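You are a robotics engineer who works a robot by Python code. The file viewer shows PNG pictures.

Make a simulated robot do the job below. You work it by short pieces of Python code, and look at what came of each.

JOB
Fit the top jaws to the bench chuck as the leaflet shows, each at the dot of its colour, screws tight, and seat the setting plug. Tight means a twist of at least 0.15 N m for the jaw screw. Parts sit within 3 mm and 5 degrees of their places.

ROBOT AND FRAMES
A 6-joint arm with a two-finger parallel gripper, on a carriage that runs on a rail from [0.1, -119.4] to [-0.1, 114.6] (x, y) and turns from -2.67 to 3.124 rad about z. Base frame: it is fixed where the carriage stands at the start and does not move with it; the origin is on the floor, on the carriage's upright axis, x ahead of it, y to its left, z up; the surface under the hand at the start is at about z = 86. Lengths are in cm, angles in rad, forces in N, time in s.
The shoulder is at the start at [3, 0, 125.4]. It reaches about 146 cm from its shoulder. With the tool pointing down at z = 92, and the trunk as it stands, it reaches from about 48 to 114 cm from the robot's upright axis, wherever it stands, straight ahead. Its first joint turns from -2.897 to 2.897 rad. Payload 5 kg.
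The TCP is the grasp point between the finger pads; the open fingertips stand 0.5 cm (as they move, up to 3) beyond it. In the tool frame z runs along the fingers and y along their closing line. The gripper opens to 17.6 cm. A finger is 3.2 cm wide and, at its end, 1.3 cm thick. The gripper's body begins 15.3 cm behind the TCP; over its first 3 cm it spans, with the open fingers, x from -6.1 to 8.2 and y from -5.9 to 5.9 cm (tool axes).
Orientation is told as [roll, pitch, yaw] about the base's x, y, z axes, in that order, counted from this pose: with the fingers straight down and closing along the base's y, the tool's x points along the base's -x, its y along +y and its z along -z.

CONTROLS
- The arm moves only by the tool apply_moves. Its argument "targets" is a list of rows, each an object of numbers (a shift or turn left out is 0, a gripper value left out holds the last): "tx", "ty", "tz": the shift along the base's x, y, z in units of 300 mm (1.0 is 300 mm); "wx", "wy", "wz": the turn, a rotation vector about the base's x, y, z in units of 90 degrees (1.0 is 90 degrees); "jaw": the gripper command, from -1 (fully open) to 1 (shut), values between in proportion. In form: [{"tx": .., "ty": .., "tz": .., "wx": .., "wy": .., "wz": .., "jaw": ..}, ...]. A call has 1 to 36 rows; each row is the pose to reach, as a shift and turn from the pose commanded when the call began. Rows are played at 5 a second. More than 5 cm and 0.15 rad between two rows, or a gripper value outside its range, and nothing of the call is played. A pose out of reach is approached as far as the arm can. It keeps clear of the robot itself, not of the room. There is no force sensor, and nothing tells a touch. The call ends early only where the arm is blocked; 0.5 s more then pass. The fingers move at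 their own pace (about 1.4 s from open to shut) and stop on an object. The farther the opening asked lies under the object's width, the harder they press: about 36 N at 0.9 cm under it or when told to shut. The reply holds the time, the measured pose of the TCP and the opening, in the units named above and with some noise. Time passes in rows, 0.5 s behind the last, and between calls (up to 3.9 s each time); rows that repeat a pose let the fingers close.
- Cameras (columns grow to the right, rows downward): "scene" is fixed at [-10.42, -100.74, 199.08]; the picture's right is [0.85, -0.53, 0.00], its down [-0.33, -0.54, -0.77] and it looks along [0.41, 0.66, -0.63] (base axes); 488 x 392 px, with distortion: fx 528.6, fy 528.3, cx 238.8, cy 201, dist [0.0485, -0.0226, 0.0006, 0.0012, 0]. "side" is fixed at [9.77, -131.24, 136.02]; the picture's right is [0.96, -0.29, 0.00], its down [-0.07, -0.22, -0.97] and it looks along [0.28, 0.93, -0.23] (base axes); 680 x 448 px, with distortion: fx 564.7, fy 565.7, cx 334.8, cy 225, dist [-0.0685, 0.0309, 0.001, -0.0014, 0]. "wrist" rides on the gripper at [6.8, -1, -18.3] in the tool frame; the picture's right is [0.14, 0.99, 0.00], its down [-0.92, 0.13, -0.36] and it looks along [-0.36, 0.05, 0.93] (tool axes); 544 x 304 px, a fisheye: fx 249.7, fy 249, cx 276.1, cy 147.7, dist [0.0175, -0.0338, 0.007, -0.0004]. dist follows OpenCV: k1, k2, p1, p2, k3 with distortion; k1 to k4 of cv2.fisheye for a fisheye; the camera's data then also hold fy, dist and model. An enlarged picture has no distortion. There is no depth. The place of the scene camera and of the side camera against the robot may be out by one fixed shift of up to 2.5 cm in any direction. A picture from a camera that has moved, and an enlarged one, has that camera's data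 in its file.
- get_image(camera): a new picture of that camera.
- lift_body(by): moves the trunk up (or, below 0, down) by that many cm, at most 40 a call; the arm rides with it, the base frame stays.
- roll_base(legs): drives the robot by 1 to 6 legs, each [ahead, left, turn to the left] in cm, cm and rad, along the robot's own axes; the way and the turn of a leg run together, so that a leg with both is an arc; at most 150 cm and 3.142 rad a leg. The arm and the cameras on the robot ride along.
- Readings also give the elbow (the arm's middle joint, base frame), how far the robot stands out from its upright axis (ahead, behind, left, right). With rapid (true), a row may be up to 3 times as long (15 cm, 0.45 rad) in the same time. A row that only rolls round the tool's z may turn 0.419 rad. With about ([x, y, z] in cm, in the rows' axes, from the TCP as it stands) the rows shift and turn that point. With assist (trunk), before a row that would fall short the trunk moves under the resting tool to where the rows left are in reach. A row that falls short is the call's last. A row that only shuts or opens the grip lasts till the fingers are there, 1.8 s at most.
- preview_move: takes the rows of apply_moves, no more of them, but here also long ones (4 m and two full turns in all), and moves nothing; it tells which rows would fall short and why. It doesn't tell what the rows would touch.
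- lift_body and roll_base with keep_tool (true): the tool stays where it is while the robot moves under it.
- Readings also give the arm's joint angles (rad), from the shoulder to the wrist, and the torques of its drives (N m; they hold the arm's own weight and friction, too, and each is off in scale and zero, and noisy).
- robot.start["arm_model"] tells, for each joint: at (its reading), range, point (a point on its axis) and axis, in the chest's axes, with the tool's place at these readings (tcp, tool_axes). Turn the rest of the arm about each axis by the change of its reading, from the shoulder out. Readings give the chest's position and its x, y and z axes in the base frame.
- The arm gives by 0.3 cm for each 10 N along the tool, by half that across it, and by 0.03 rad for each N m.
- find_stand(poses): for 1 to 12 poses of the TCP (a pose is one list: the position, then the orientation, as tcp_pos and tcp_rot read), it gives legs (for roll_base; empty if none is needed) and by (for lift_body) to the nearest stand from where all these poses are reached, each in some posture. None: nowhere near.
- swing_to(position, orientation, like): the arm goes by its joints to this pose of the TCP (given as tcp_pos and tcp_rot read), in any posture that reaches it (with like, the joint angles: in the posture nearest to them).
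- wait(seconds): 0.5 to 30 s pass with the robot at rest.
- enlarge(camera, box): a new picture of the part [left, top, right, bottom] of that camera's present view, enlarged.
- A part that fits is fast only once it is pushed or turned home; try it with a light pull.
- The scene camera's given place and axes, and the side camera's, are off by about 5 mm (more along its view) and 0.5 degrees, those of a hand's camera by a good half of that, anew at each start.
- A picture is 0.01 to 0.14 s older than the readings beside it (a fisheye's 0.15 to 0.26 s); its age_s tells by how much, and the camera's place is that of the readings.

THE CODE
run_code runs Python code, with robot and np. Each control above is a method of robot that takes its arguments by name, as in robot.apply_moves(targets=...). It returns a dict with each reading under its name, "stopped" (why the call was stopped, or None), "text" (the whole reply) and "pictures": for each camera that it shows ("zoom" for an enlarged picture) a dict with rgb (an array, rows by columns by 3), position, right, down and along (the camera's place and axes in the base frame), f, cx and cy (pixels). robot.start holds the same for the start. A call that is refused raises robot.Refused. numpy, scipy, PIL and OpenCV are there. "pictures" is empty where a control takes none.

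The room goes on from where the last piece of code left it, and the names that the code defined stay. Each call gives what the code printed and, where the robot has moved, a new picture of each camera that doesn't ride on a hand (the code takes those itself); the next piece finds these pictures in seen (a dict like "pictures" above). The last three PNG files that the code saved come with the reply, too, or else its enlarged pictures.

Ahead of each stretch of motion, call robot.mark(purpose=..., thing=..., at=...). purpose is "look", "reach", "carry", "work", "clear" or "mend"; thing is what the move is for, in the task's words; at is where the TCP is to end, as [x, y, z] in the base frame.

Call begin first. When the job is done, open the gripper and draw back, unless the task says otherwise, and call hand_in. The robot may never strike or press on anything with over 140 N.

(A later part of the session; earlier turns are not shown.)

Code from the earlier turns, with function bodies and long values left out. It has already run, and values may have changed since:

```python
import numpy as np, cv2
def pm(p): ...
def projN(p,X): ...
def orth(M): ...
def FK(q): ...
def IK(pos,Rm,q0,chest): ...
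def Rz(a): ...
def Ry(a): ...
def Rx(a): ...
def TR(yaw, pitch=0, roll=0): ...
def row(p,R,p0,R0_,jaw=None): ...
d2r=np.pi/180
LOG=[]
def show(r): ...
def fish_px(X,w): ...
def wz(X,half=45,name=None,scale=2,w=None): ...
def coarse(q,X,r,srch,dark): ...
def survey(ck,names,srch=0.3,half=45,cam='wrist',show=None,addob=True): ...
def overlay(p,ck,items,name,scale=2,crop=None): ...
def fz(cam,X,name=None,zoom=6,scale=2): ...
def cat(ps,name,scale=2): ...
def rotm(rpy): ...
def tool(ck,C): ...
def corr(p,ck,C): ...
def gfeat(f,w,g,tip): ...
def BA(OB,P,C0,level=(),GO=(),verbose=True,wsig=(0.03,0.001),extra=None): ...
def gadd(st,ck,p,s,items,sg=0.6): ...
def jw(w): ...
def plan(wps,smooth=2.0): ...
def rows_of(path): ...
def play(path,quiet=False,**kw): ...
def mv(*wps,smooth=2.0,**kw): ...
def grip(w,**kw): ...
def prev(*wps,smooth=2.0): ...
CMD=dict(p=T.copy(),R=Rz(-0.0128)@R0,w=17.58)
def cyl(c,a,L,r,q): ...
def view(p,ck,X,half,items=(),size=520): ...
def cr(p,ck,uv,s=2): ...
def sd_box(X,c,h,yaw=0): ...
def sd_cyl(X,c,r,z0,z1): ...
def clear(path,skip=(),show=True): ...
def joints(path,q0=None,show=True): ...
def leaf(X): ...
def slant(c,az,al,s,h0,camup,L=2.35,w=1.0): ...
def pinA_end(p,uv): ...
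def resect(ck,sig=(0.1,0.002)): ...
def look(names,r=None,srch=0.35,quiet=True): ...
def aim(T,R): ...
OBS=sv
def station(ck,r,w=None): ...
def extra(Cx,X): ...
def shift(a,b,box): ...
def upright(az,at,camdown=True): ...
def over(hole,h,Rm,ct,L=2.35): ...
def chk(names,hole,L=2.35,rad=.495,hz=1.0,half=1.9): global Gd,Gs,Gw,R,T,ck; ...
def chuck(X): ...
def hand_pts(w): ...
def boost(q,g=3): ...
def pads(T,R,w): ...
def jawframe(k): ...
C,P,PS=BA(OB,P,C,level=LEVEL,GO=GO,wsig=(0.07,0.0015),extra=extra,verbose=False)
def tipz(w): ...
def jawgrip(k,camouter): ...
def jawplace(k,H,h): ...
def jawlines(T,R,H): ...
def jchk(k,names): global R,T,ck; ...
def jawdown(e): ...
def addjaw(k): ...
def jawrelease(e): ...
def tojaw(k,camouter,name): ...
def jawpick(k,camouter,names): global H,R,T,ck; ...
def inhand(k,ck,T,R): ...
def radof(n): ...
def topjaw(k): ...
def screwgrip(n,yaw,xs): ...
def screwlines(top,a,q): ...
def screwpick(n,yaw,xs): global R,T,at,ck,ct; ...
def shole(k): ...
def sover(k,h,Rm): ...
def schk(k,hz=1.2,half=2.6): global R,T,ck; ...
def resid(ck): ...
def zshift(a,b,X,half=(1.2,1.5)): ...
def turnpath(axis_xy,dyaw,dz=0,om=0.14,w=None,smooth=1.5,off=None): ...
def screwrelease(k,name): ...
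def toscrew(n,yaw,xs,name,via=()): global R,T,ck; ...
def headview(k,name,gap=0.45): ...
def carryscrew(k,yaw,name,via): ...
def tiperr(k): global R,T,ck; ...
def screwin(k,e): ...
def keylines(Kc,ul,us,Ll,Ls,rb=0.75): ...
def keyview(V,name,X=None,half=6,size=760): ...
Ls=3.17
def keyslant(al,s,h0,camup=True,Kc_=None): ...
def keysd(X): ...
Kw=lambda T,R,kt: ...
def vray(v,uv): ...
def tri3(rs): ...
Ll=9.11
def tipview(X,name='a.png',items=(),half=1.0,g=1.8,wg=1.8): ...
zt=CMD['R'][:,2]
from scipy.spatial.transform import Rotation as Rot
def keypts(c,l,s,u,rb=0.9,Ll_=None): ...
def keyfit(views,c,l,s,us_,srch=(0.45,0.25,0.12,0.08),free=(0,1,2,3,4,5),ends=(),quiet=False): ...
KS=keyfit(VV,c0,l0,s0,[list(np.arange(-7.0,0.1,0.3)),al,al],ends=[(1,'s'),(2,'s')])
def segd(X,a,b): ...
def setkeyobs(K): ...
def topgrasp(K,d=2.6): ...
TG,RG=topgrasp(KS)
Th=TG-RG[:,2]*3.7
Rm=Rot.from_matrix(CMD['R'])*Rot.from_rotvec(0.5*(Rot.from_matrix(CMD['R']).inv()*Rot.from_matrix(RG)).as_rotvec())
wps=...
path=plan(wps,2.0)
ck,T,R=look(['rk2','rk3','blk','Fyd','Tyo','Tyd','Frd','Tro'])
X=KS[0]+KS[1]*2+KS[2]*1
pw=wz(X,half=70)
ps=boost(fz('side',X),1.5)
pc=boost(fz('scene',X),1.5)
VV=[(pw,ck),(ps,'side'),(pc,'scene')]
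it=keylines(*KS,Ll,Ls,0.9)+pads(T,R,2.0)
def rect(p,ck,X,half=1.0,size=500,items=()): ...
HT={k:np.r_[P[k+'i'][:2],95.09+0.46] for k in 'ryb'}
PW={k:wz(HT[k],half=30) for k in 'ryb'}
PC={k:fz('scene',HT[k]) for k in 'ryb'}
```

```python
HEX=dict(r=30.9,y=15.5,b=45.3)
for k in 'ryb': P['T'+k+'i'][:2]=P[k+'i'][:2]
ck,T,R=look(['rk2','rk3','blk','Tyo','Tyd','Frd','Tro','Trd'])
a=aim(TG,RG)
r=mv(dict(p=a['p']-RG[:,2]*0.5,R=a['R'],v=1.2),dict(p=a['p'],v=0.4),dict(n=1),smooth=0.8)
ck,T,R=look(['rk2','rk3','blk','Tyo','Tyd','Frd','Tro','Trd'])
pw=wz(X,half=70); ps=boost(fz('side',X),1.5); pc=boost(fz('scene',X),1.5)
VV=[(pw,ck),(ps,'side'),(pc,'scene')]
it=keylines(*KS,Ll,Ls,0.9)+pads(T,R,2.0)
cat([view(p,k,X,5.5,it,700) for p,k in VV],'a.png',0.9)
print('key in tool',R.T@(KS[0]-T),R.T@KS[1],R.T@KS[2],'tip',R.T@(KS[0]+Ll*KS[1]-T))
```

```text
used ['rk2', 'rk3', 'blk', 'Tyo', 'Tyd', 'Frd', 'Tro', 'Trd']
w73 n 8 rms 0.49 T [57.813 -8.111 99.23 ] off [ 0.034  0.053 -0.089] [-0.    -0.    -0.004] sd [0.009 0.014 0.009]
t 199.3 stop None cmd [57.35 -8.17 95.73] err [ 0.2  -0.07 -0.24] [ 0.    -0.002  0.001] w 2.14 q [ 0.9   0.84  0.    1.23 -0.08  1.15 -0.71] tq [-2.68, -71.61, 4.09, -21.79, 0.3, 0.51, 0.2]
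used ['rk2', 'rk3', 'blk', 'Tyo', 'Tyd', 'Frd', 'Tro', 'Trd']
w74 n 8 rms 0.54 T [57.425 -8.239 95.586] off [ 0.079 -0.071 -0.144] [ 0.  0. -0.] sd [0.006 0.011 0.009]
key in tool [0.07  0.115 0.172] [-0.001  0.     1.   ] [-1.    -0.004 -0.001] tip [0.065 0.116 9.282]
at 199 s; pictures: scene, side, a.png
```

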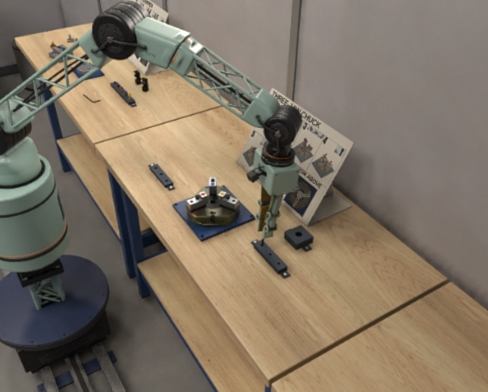

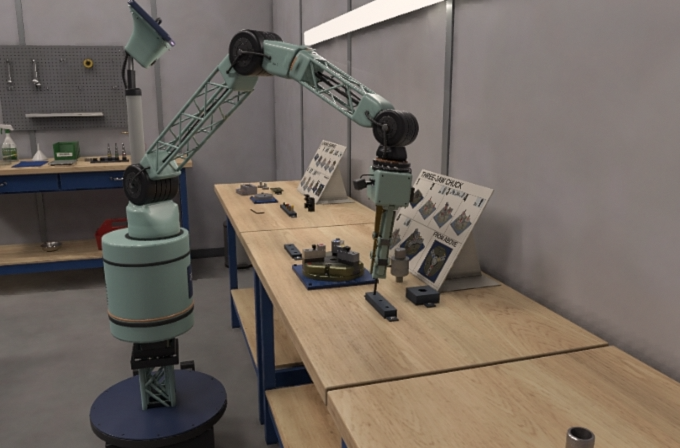

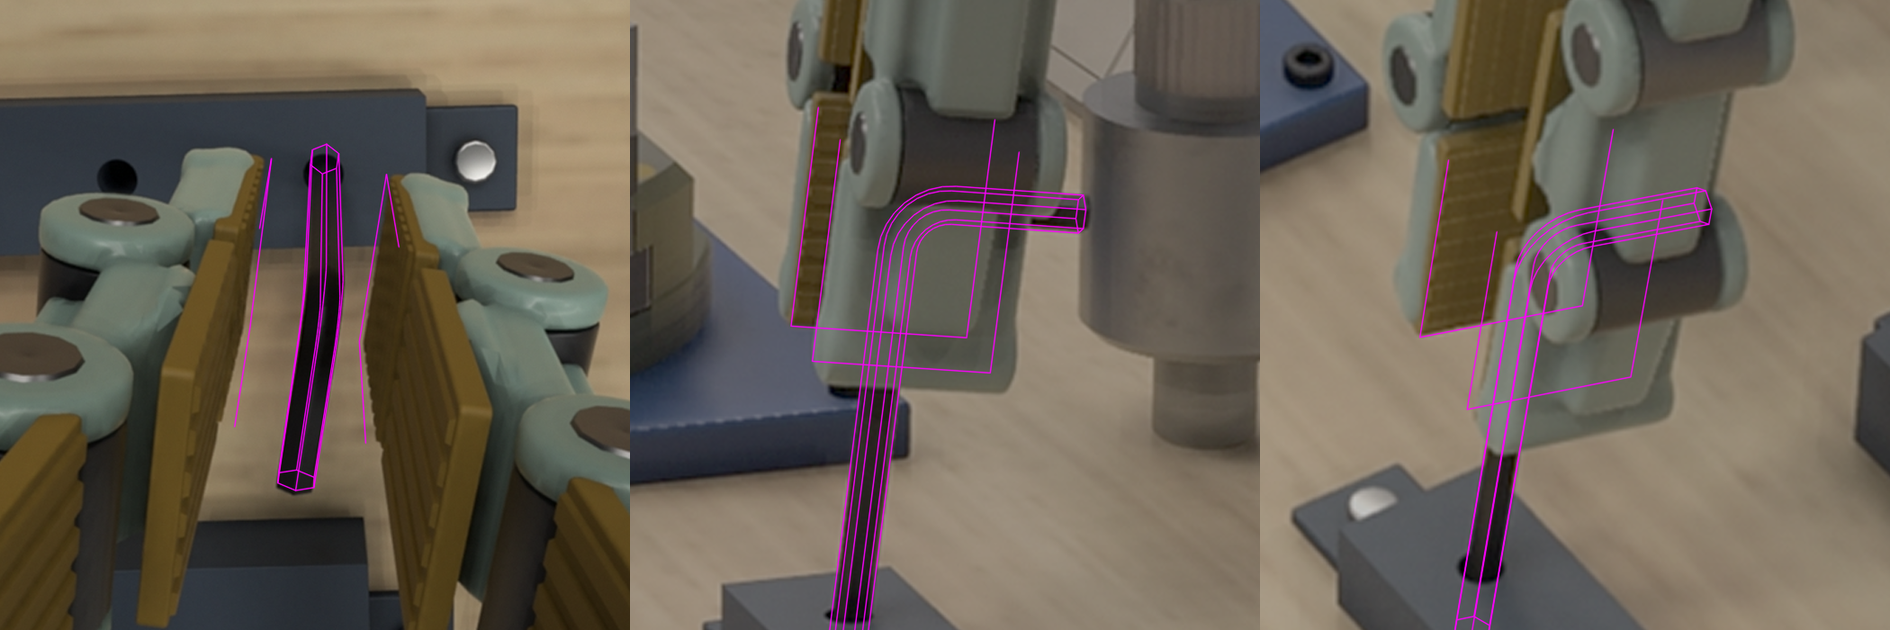

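```python
r=mv(dict(p=CMD['p']+[-0.03,0.08,0],w=1.2,v=0.2),dict(w=0,n=1),dict(n=2),smooth=0.05)
ck,T,R=look(['rk2','rk3','blk','Tyo','Tyd','Frd','Tro','Trd'])
pw=wz(X,half=70); ps=boost(fz('side',X),1.5); pc=boost(fz('scene',X),1.5)
VV=[(pw,ck),(ps,'side'),(pc,'scene')]
lo=list(np.arange(-7.2,-3.7,0.2))
K1=keyfit(VV,*KS,[[],lo+[2.6,2.8,3.0],lo+[2.9,3.0]],ends=[(1,'s')],srch=(0.25,0.12,0.08))
it=keylines(*K1,Ll,Ls,0.9)+pads(T,R,0.6)
cat([view(p,k,X,5.5,it,700) for p,k in VV],'a.png',0.9)
print('key in tool',R.T@(K1[0]-T),R.T@K1[1],R.T@K1[2],'tip',R.T@(K1[0]+Ll*K1[1]-T))
```

```text
t 200.6 stop None cmd [57.32 -8.09 95.73] err [ 0.02 -0.01 -0.1 ] [-0.002 -0.002  0.001] w 0.6 q [ 0.9   0.84  0.    1.24 -0.08  1.14 -0.71] tq [-2.78, -71.32, 1.77, -20.96, 0.01, 0.14, -0.07]
used ['rk2', 'rk3', 'blk', 'Tyo', 'Tyd', 'Frd', 'Tro', 'Trd']
w75 n 8 rms 0.43 T [57.357 -8.166 95.55 ] off [ 0.041 -0.078 -0.18 ] [-0.001  0.001 -0.   ] sd [0.006 0.01  0.009]
n [0, 38, 35] rms [0.0, 0.01, 0.008] mean -0.0 dx [ 0.116  0.065  0.005 -0.025  0.019  0.02 ]
key in tool [-0.108  0.136  0.111] [ 0.013 -0.029  1.   ] [-1.     0.013  0.013] tip [ 0.01  -0.124  9.216]
at 201 s; pictures: scene, side, a.png
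```

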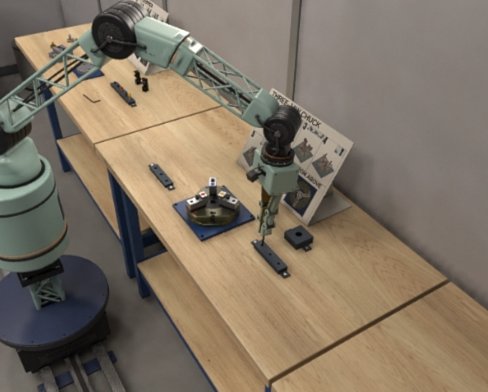

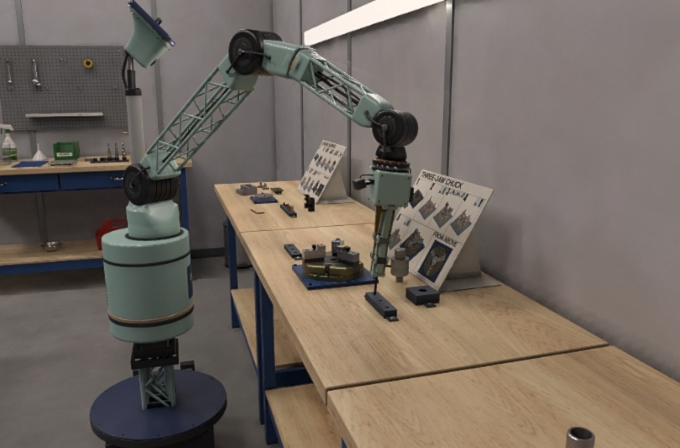

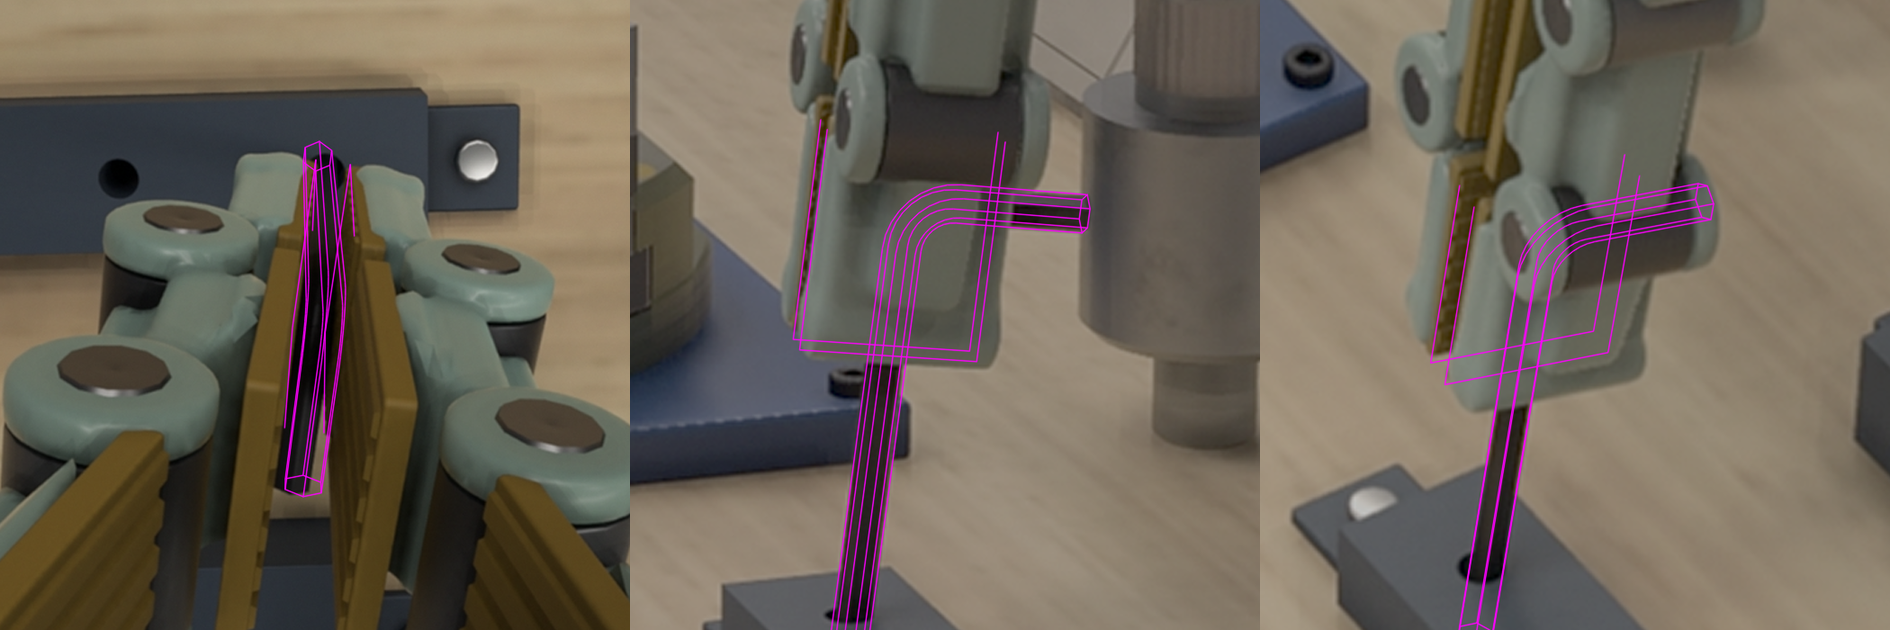

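```python
KT=dict(c=np.array([0.02,-0.03,0.14]),l=np.array([0,0,1.]),s=np.array([-1.,0,0]))
OBS.pop('key',None)
def tipof(T,R): return T+R@(KT['c']+KT['l']*Ll)
def overk(k,yaw,h):
    R=TR(d2r(yaw)); return HT[k]+[0,0,h]-R@(KT['c']+KT['l']*Ll),R
Ty_,Ry_=overk('y',HEX['y']+60,0.45); print(Ty_)
zt=CMD['R'][:,2]
wps=[dict(p=CMD['p']-zt*2.4,v=0.9),dict(p=np.array([57.3,-4.5,105.5]),R=TR(d2r(15)),v=3,om=0.14),dict(p=Ty_+[0,0,2.0],R=Ry_,v=3,om=0.14),dict(p=Ty_+[-0.03,0,0.12],v=0.7),dict(n=1)]
path=plan(wps,1.5); print(len(path)); clear(path); joints(path)
print(np.array([tipof(p,R_) for p,R_,w_ in path]).round(1))
print('tip clear',min(min(float(np.min(f(tipof(p,R_)[None]))) for n,f in OBS.items() if n not in('rack','Sy','table')) for p,R_,w_ in path))
```

```text
Traceback (most recent call last):
  File "code104", line 7, in <module>
    Ty_,Ry_=overk('y',HEX['y']+60,0.45); print(Ty_)
            ~~~~~^^^^^^^^^^^^^^^^^^^^^^
  File "code104", line 6, in overk
    R=TR(d2r(yaw)); return HT[k]+[0,0,h]-R@(KT['c']+KT['l']*Ll),R
         ~~~^^^^^
TypeError: 'float' object is not callable
at 201 s; pictures: none, as the robot has not moved
```

```python
def overk(k,yaw,h):
    R=TR(d2r*yaw); return HT[k]+[0,0,h]-R@(KT['c']+KT['l']*Ll),R
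Ty_,Ry_=overk('y',HEX['y']+60,0.45); print(Ty_,d2r)
zt=CMD['R'][:,2]
wps=[dict(p=CMD['p']-zt*2.4,v=0.9),dict(p=np.array([57.3,-4.5,105.5]),R=TR(d2r*15),v=3,om=0.14),dict(p=Ty_+[0,0,2.0],R=Ry_,v=3,om=0.14),dict(p=Ty_+[-0.03,0,0.12],v=0.7),dict(n=1)]
path=plan(wps,1.5); print(len(path)); clear(path); joints(path)
print(np.array([tipof(p,R_) for p,R_,w_ in path]).round(1))
print('tip clear',min(min(float(np.min(f(tipof(p,R_)[None]))) for n,f in OBS.items() if n not in('rack','Sy','table')) for p,R_,w_ in path))
```

```text
[ 55.236   9.778 105.25 ] 0.017453292519943295
19
clearance [('rack', (5.22, 0)), ('Sy', (7.0, 17)), ('Ty', (7.04, 17)), ('table', (7.11, 0)), ('blk', (7.81, 0))] of 19
q end [ 0.81  0.51  0.    1.66 -0.    0.96 -2.14] min [ 0.81  0.5   0.    1.21 -0.09  0.96 -2.14] max [ 0.9   0.84  0.    1.66 -0.    1.18 -0.71] step [0.01 0.04 0.   0.05 0.03 0.02 0.15]
[[56.3 -8.  86.8]
 [56.4 -8.  87.6]
 [56.5 -8.  88.5]
 [56.7 -7.5 90.1]
 [56.9 -6.4 92.3]
 [57.1 -5.3 94.6]
 [57.2 -3.9 96.1]
 [56.9 -2.1 96.5]
 [56.7 -0.3 96.8]
 [56.4  1.5 97. ]
 [56.2  3.4 97.2]
 [55.9  5.2 97.4]
 [55.6  7.1 97.7]
 [55.4  8.8 97.9]
 [55.3  9.7 97.6]
 [55.2  9.8 96.9]
 [55.2  9.8 96.3]
 [55.2  9.8 96.1]
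 [55.2  9.8 96.1]]
tip clear 1.3518968073806077
at 201 s; pictures: none, as the robot has not moved
```

```python
robot.mark(purpose='carry',thing='hex key to the yellow jaw screw',at=[float(x) for x in Ty_-[0,0,0.85]])
r=play(path)
CH=['Fyd','Frd','Fbd','c','Trd','Tro','Tyd','Tyo','Tbd','Tbo']
ck,T,R=look(CH+['rk1','rk2','blk'])
c_,l_,s_=Kw(T,R,KT); tip=c_+l_*Ll; print(tip-HT['y'])
def ring(X,r_): th=np.linspace(0,2*np.pi,41); return np.array(X)+r_*np.stack([np.cos(th),np.sin(th),0*th],1)
it=keylines(c_,l_,s_,Ll,Ls,0.9)
vs=tipview(HT['y']+[0,0,0.3],items=[it[6],(HT['y'],0.64)],half=1.3,g=2.0,wg=2.0)
cat([view(v,'none',HT['y']+[0,0,0.3],1.3,[],600) if False else v for v in vs],'a.png',1)
X=c_+l_*5; cat([view(boost(fz('side',X),1.5),'side',X,5.5,it+pads(T,R,0.6),700),view(boost(fz('scene',X),1.5),'scene',X,5.5,it+pads(T,R,0.6),700),view(wz(X,half=60),ck,X,4,[],700)],'b.png',0.9)
```

```text
t 204.6 stop None cmd [ 55.21   9.78 105.37] err [ 0.    0.13 -0.1 ] [ 0.004 -0.005 -0.007] w 0.6 q [ 0.81  0.51  0.    1.67  0.01  0.96 -2.14] tq [-1.58, -53.56, 0.77, -21.07, 0.27, 0.1, -0.18]
used ['Fyd', 'Tyo', 'Frd', 'Trd', 'Tro']
w76 n 5 rms 0.44 T [ 55.213   9.808 105.394] off [0.007 0.03  0.024] [ 0.003 -0.005 -0.005] sd [0.016 0.017 0.018]
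[0.022 0.06  0.594]
at 205 s; pictures: scene, side, a.png, b.png
```

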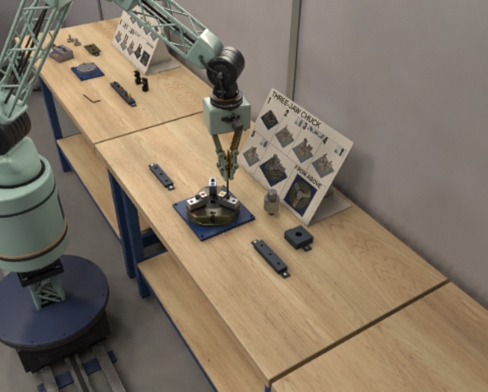

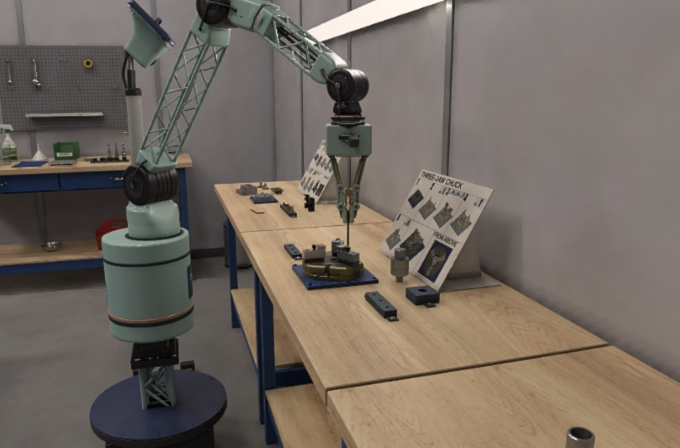

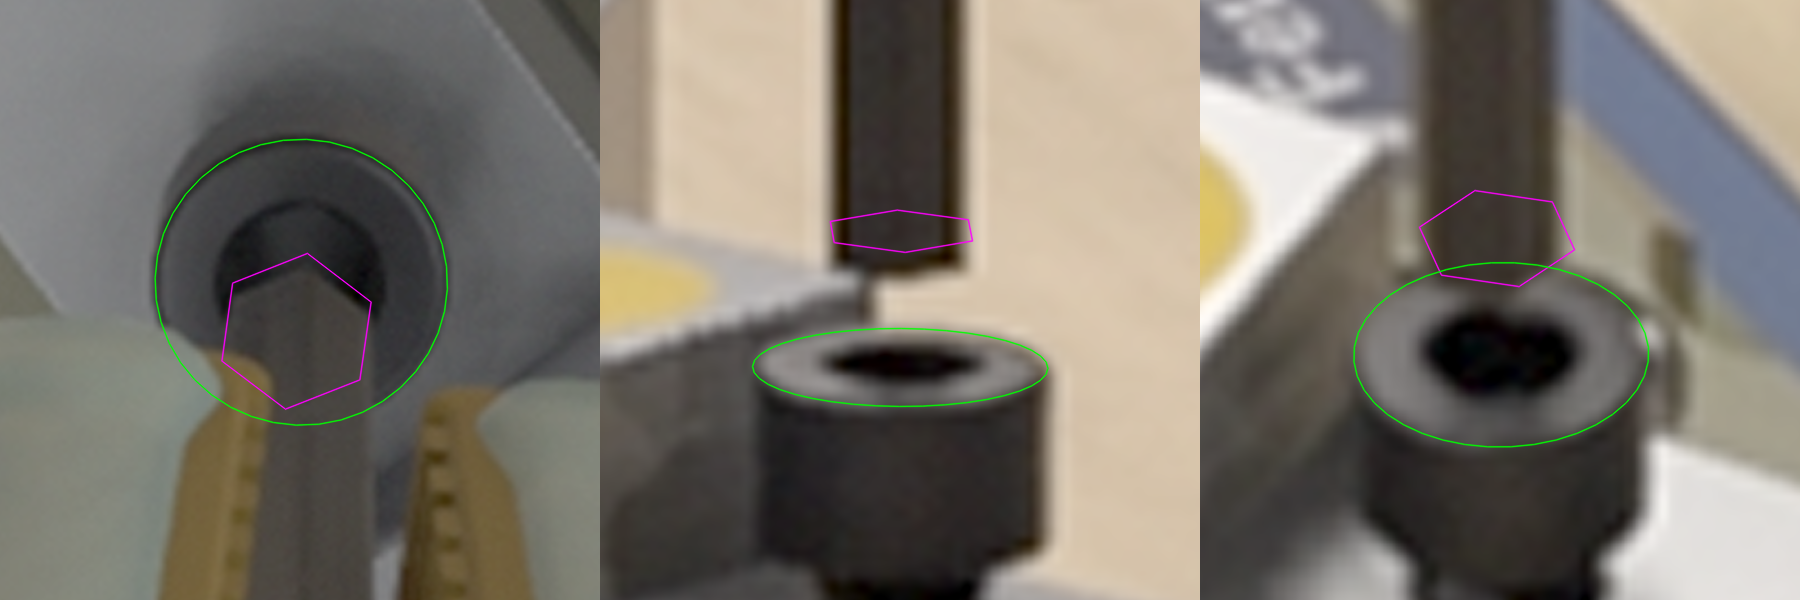

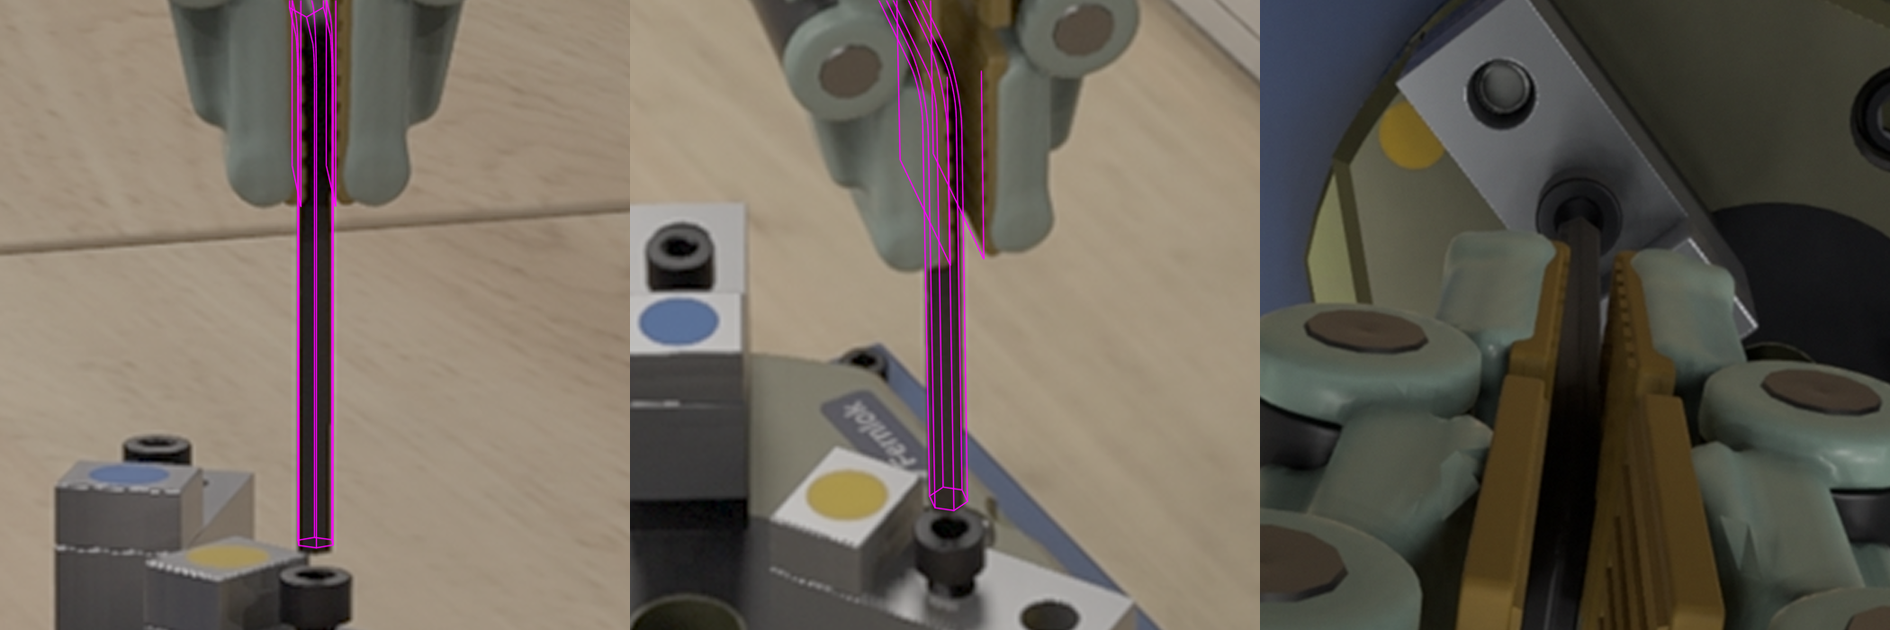

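```python
u=[projN(v,tip) for v in vs]; print(u)
tm,res=tri3([vray(vs[0],u[0]+[-2,10]),vray(vs[1],u[1]+[-2,28]),vray(vs[2],u[2]+[-6,16])]); print(tm-HT['y'],res,R.T@(tm-T))
tm2,res=tri3([vray(vs[0],u[0]+[-2,10]),vray(vs[1],u[1]+[-2,28])]); print(tm2-HT['y'],res,R.T@(tm2-T))
pw=wz(HT['y'],half=20)
cat([rect(boost(pw,3.5),ck,HT['y'],items=[ring(HT['y'],0.64),ring(HT['y'],0.37)],size=700),rect(boost(pw,3.5),ck,tm2,items=[[tm2+0.335*np.array([np.cos(t),np.sin(t),0]) for t in d2r*(75.5+60*np.arange(7))]],size=700)],'a.png',1)
```

```text
[array([295.923, 331.115]), array([300.826, 230.693]), array([296.497, 238.015])]
[0.04  0.142 0.444] [0.002, 0.001, 0.002] [-0.063 -0.026  9.4  ]
[0.041 0.141 0.445] [0.001, 0.001] [-0.063 -0.027  9.399]
at 205 s; pictures: a.png
```

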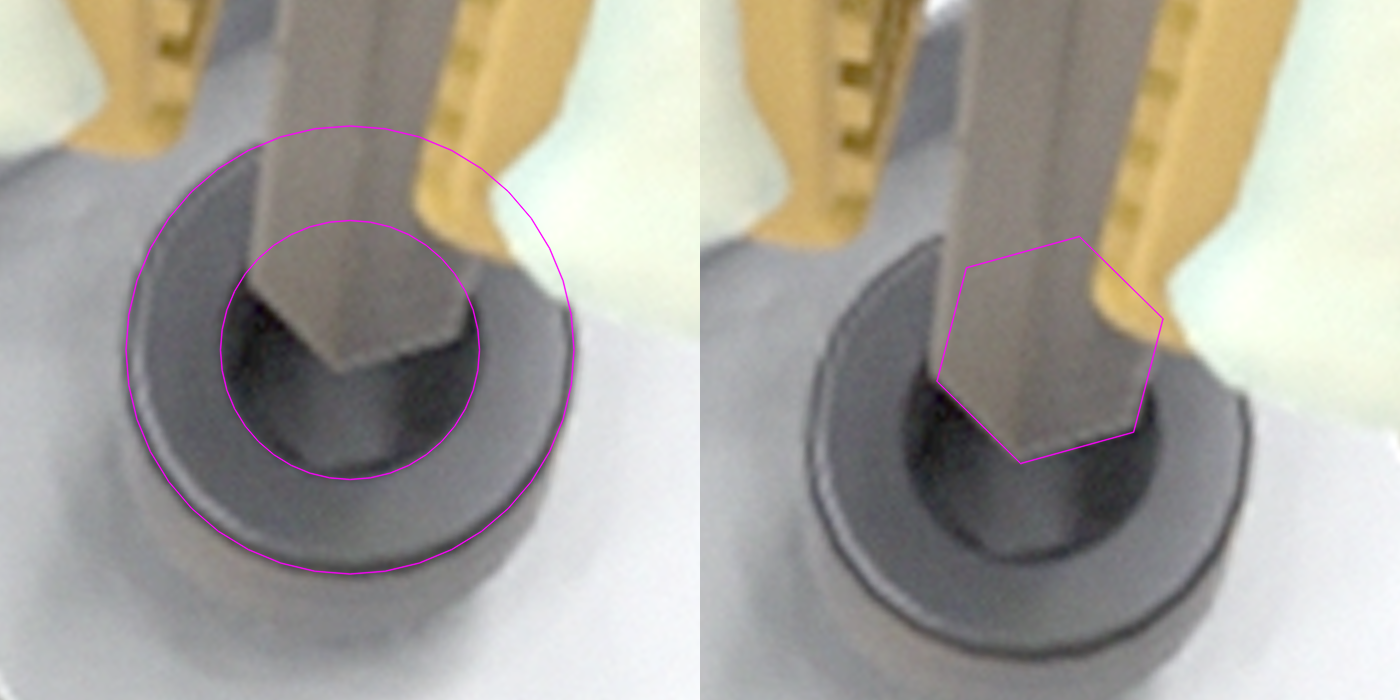

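```python
tt=np.array([-0.063,-0.027,9.40]); KT['c']=np.array([0.02,-0.03,0.29]); KT['l']=(tt-KT['c'])/np.linalg.norm(tt-KT['c']); KT['s']=np.array([-1,0,KT['l'][0]]); KT['s']/=np.linalg.norm(KT['s'])
def yawof(R): return np.degrees(np.arctan2(-R[1,0],-R[0,0]))
def hexat(X,yaw,r_=0.335): return np.array([np.array(X)+r_*np.array([np.cos(t),np.sin(t),0]) for t in d2r*(yaw+60*np.arange(7))])
def sock(k,name='a.png',more=()):
    global ck,T,R,vs
    ck,T,R=look(CH+list(more)); tip=tipof(T,R); print('tip-head',(tip-HT[k]).round(3),'yaw',round(yawof(R),1))
    X=HT[k]; pw=wz(X,half=20); ps=boost(fz('side',X),2.0); pc=boost(fz('scene',X),2.0)
    it=[hexat(tip,yawof(R)),(X,0.64)]
    vs=[view(boost(pw,3.0),ck,X,1.1,it,600),view(ps,'side',X-[0,0,0.35],1.3,it+[(X-[0,0,0.8],0.64),(np.r_[X[:2],94.29],0.64)],600),view(pc,'scene',X,1.3,it,600)]
    cat(vs,name,1); return tip-HT[k]
r=mv(dict(p=CMD['p']+[-0.03,-0.11,-0.3],v=0.2),dict(n=1))
e=sock('y')
```

```text
t 205.8 stop None cmd [ 55.18   9.67 105.07] err [0.06 0.07 0.01] [ 0.002 -0.005 -0.007] w 0.6 q [ 0.81  0.52  0.    1.67  0.    0.96 -2.14] tq [-0.96, -53.8, 2.81, -20.44, 0.39, 0.29, -0.14]
used ['Tyo', 'Frd', 'Trd', 'Tro']
w77 n 4 rms 0.53 T [ 55.115   9.693 104.897] off [-0.061  0.025 -0.173] [ 0.002 -0.004 -0.005] sd [0.017 0.018 0.025]
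tip-head [-0.068  0.018 -0.052] yaw 75.2
at 206 s; pictures: scene, side, a.png
```

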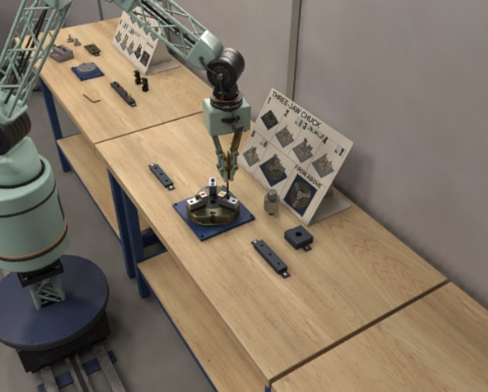

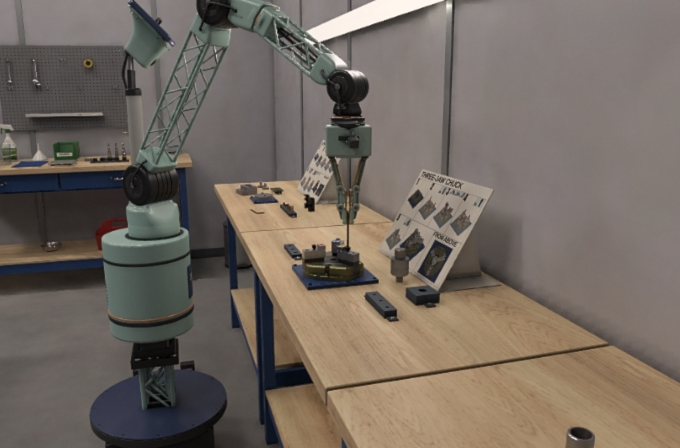

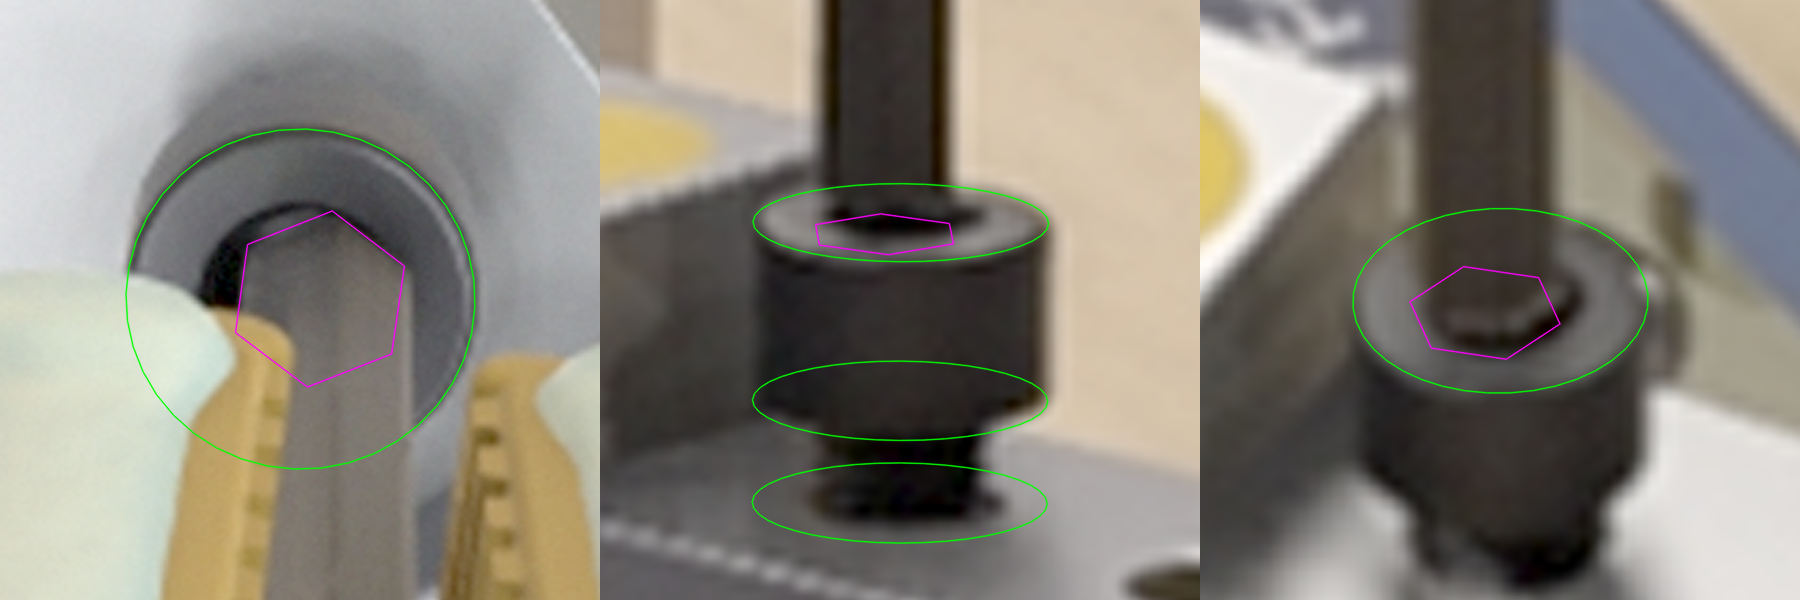

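```python
p0=CMD['p'].copy()
r=mv(dict(p=p0+[0.04,-0.015,-0.02],v=0.1),dict(p=p0+[0.04,-0.015,-0.42],v=0.15),dict(n=1),smooth=0.05)
e=sock('y')
```

```text
t 206.8 stop None cmd [ 55.22   9.65 104.65] err [-0.06 -0.03 -0.24] [ 0.004 -0.005 -0.007] w 0.6 q [ 0.81  0.52  0.    1.67  0.01  0.95 -2.14] tq [-1.93, -53.1, 2.38, -18.91, 0.04, -0.24, 0.07]
used ['Fyd', 'Tyo', 'Frd', 'Trd', 'Tro', 'Tbo']
w78 n 6 rms 1.99 T [ 55.204   9.671 104.623] off [-0.012  0.019 -0.027] [ 0.002 -0.003 -0.005] sd [0.015 0.016 0.018]
tip-head [ 0.017 -0.007 -0.327] yaw 75.2
at 207 s; pictures: scene, side, a.png
```

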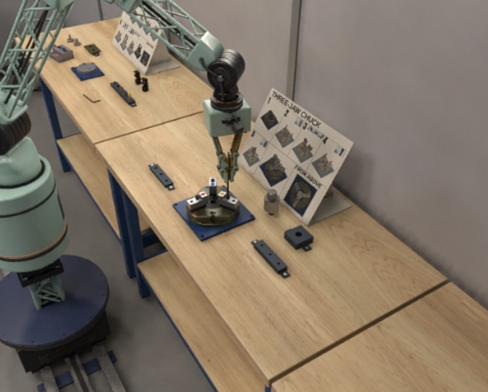

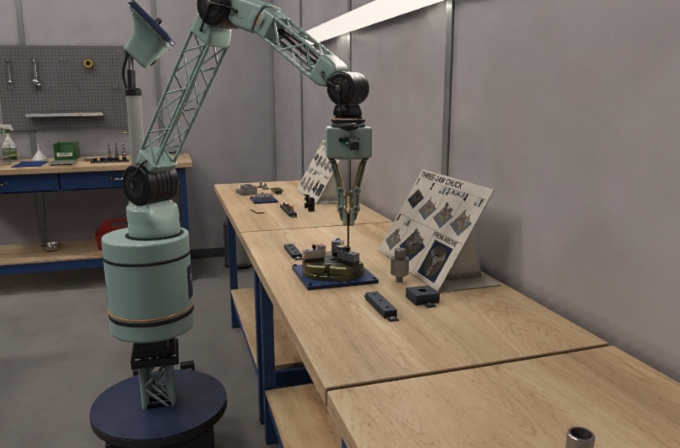

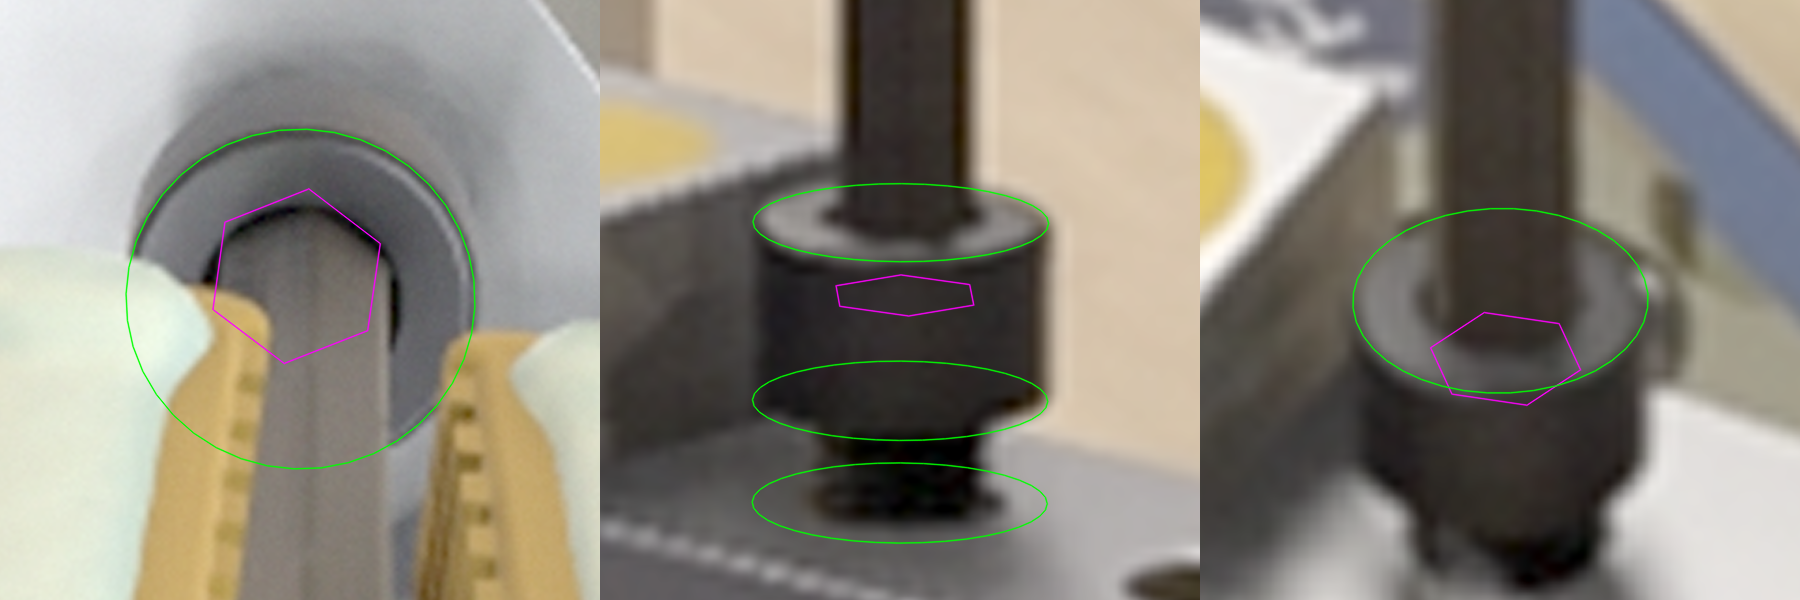

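```python
def avg(n=12):
    rs=[robot.get_image(camera='scene') for _ in range(n)]
    return dict(p=np.mean([r['tcp_pos'] for r in rs],0),tq=np.mean([r['joint torques'] if 'joint torques' in r else r['joint_torques'] for r in rs],0),sd=np.std([r['joint torques'] if 'joint torques' in r else r['joint_torques'] for r in rs],0),
      q=np.mean([r['joint angles'] if 'joint angles' in r else r['joint_angles'] for r in rs],0),w=np.mean([r['grip_width'] for r in rs]),t=rs[-1]['t'])
r=robot.get_image(camera='scene'); print([k for k in r.keys()])
A0=avg(); print(A0, A0['p']-CMD['p'])
def rollrows(dyaw,step=0.38,ease=True):
    """cumulative angles of a roll with a soft start and stop"""
    a=abs(dyaw); n=max(1,int(np.ceil(a/step+(1 if ease and a>step else 0))))
    w_=np.ones(n); 
    if ease and n>2: w_[0]=w_[-1]=0.5
    return np.sign(dyaw)*a*np.cumsum(w_)/w_.sum()
ang=rollrows(-264*d2r,0.32); print(ang,np.diff(ang))
pv=robot.preview_move(targets=[dict(wz=float(a/(np.pi/2))) for a in ang]); print(pv['text'])
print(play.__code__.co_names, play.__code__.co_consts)
```

```text
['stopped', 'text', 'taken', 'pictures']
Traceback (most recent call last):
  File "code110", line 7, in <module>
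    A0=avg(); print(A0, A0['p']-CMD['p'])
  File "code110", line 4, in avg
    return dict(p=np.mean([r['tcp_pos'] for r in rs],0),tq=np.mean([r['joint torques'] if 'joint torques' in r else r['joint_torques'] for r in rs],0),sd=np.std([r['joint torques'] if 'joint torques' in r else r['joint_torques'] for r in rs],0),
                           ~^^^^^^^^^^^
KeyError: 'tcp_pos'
at 207 s; pictures: none, as the robot has not moved
```

```python
def rollrows(dyaw,step=0.38,ease=True):
    a=abs(dyaw); n=max(1,int(np.ceil(a/step+(1 if ease and a>step else 0))))
    w_=np.ones(n)
    if ease and n>2: w_[0]=w_[-1]=0.5
    return np.sign(dyaw)*a*np.cumsum(w_)/w_.sum()
ang=rollrows(-264*d2r,0.32); print(ang,np.diff(ang))
pv=robot.preview_move(targets=[dict(wz=float(a/(np.pi/2))) for a in ang]); print(pv['text'])
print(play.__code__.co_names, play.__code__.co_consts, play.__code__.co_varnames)
print(LOG[-1].keys()); print(CMD['R'])
import dis
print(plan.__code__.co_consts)
```

```text
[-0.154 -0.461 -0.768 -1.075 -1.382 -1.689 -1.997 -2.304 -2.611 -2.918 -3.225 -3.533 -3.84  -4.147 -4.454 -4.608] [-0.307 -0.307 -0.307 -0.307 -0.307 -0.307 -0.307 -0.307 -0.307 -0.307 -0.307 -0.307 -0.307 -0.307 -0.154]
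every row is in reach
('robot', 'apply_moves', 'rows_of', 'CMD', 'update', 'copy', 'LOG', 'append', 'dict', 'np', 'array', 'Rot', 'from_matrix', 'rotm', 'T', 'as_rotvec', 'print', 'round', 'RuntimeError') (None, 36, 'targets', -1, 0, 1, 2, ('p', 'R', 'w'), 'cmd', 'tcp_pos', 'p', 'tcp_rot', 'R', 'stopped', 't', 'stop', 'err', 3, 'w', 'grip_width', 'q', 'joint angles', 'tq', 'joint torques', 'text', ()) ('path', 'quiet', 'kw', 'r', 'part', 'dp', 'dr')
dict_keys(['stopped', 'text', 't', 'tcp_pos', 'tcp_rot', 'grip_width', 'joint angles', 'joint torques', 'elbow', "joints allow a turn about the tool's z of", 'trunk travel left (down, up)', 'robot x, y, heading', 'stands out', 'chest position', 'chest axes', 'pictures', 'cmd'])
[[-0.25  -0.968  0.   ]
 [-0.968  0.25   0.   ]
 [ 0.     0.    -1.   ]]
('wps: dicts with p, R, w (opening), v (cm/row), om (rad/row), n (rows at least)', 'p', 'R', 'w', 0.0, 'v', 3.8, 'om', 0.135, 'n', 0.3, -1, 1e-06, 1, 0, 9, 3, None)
at 207 s; pictures: scene, side
```

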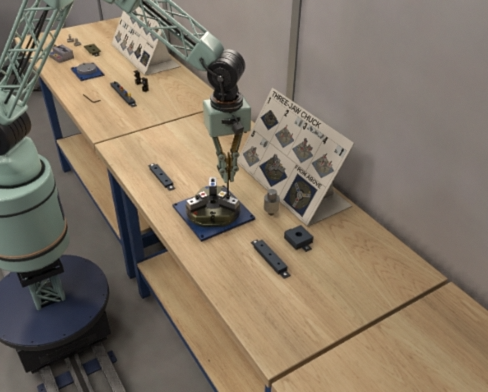

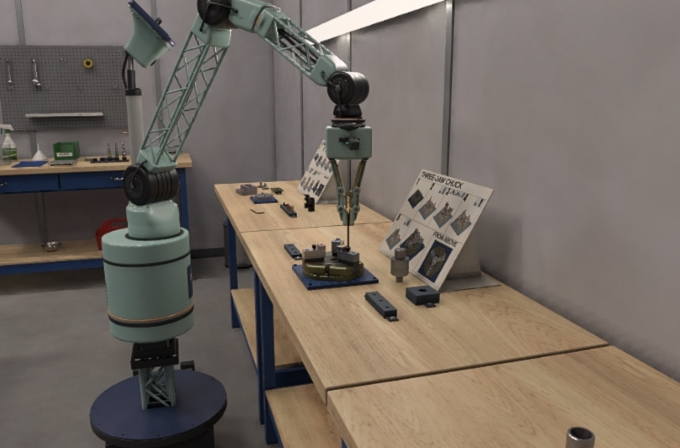

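```python
YAW=75.5
def kplay(steps,quiet=False):
    """steps: list of (p,yaw in degrees, unwrapped); the tool points straight down"""
    global YAW
    r=None
    for i in range(0,len(steps),36):
        part=steps[i:i+36]; p0=CMD['p'].copy(); y0=YAW
        rows=[dict(tx=float((p[0]-p0[0])/30),ty=float((p[1]-p0[1])/30),tz=float((p[2]-p0[2])/30),wz=float((y-y0)/90)) for p,y in part]
        r=robot.apply_moves(targets=rows)
        YAW=part[-1][1]; CMD['p']=np.array(part[-1][0],float); CMD['R']=TR(d2r*YAW); r['cmd']=dict(p=CMD['p'].copy(),R=CMD['R'].copy(),w=CMD['w']); r['yaw']=YAW; LOG.append(r)
        dr=Rot.from_matrix(rotm(r['tcp_rot'])@CMD['R'].T).as_rotvec()
        if not quiet: print('t',r['t'],'stop',r['stopped'],'cmd',CMD['p'].round(2),round(YAW,1),'err',(np.array(r['tcp_pos'])-CMD['p']).round(2),dr.round(3),'w',r['grip_width'],'q7',r['joint angles'][6],'tq',r['joint torques'])
        if r['stopped']: raise RuntimeError(r['text'])
    return r
def rollto(p,y0,y1,step=0.38): return [(np.array(p,float),y0+a/d2r) for a in rollrows((y1-y0)*d2r,step)]
def lineto(p0,p1,y,n,y1=None): return [(np.array(p0)+(np.array(p1)-np.array(p0))*(i+1)/n,y+((y1-y)*(i+1)/n if y1 is not None else 0)) for i in range(n)]
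robot.mark(purpose='work',thing='yellow jaw screw',at=[55.25,9.75,104.5])
p1=CMD['p']+[0.02,0.05,-0.13]
r=kplay(lineto(CMD['p'],p1,YAW,1)+rollto(p1,YAW,-187,0.3)+[(p1,-187)])
e=sock('y',more=['rk1','rk2','blk'])
```

```text
t 210.8 stop None cmd [ 55.24   9.7  104.52] -187 err [ 0.05  0.01 -0.14] [0.004 0.005 0.004] w 0.6 q7 2.436 tq [-0.08, -53.05, 1.36, -19.2, -0.3, -0.11, 0.08]
used ['Fyd', 'Tyo', 'Tbd', 'Tbo', 'c', 'rk1', 'rk2', 'blk']
w79 n 8 rms 1.02 T [ 55.316   9.707 104.292] off [ 0.08   0.004 -0.228] [-0.     0.005  0.023] sd [0.012 0.01  0.013]
tip-head [-0.05  -0.015 -0.658] yaw 174.3
at 211 s; pictures: scene, side, a.png
```

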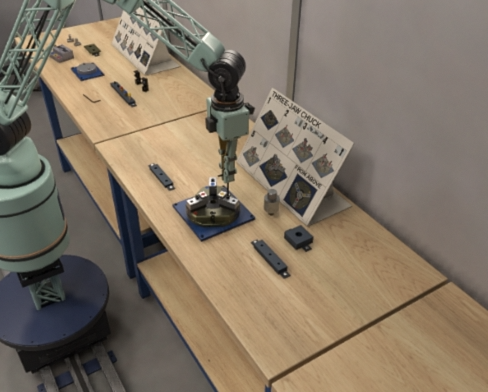

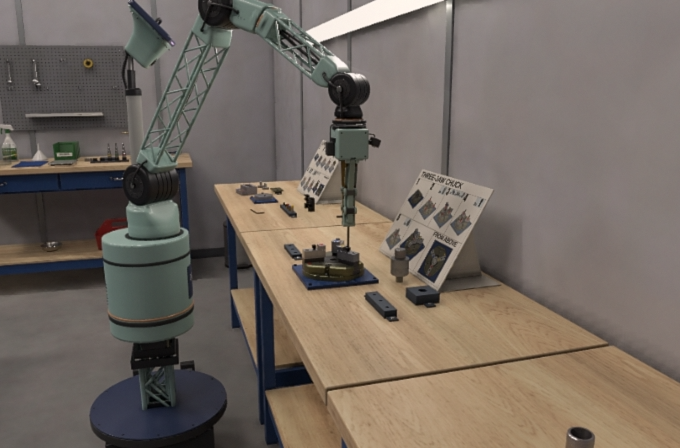

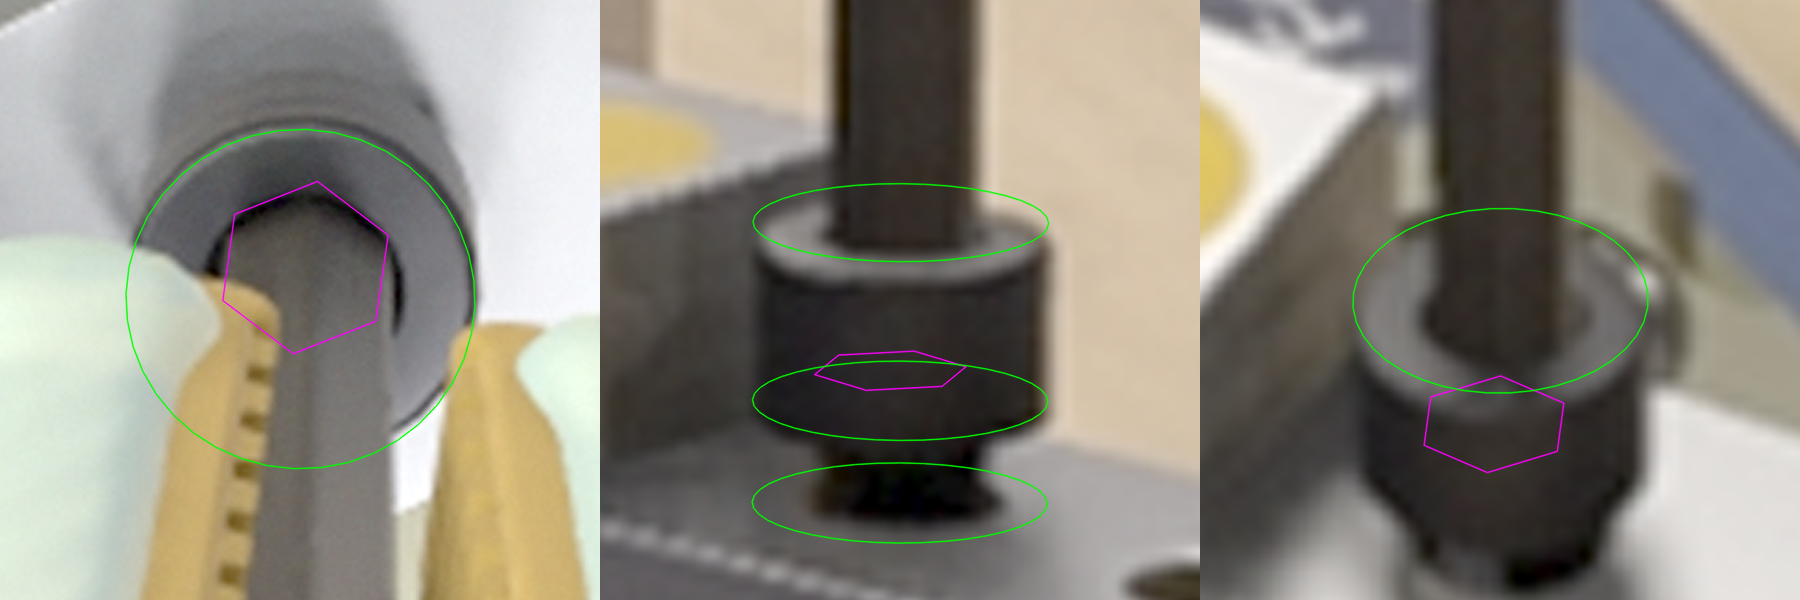

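```python
HT['y'][2]-=0.09; TURN=dict(y=259.,r=0.,b=0.)
p1=CMD['p'].copy(); pu=np.array([55.25,9.66,p1[2]+0.85]); pd=np.array([55.25,9.65,104.65+0.42-0.09+0.05])
st=[(p1,-185)]+lineto(p1,p1+[0,0,0.5],-185,1)+[(pu,-185)]+rollto(pu,-185,115,0.41)+lineto(pu,pd,115,2)+[(pd,115)]
r=kplay(st)
e=sock('y')
pw=wz(HT['y'],half=20)
cat([rect(boost(pw,3.5),ck,HT['y'],size=700),rect(boost(pw,3.5),ck,HT['y'],items=[hexat(HT['y'],115,0.36)],size=700)],'b.png',1)
```

```text
t 215.7 stop None cmd [ 55.25   9.65 105.03] 115 err [ 0.05  0.07 -0.25] [ 0.001 -0.002 -0.006] w 0.6 q7 -2.829 tq [-4.29, -53.06, 1.07, -19.34, 0.46, -0.2, 0.11]
used ['Fyd', 'Tyo', 'Frd']
w80 n 3 rms 0.29 T [ 55.229   9.664 104.957] off [-0.021  0.014 -0.073] [ 0.001 -0.003 -0.007] sd [0.016 0.019 0.032]
tip-head [-0.006 -0.012  0.097] yaw 114.6
at 216 s; pictures: scene, side, a.png, b.png
```

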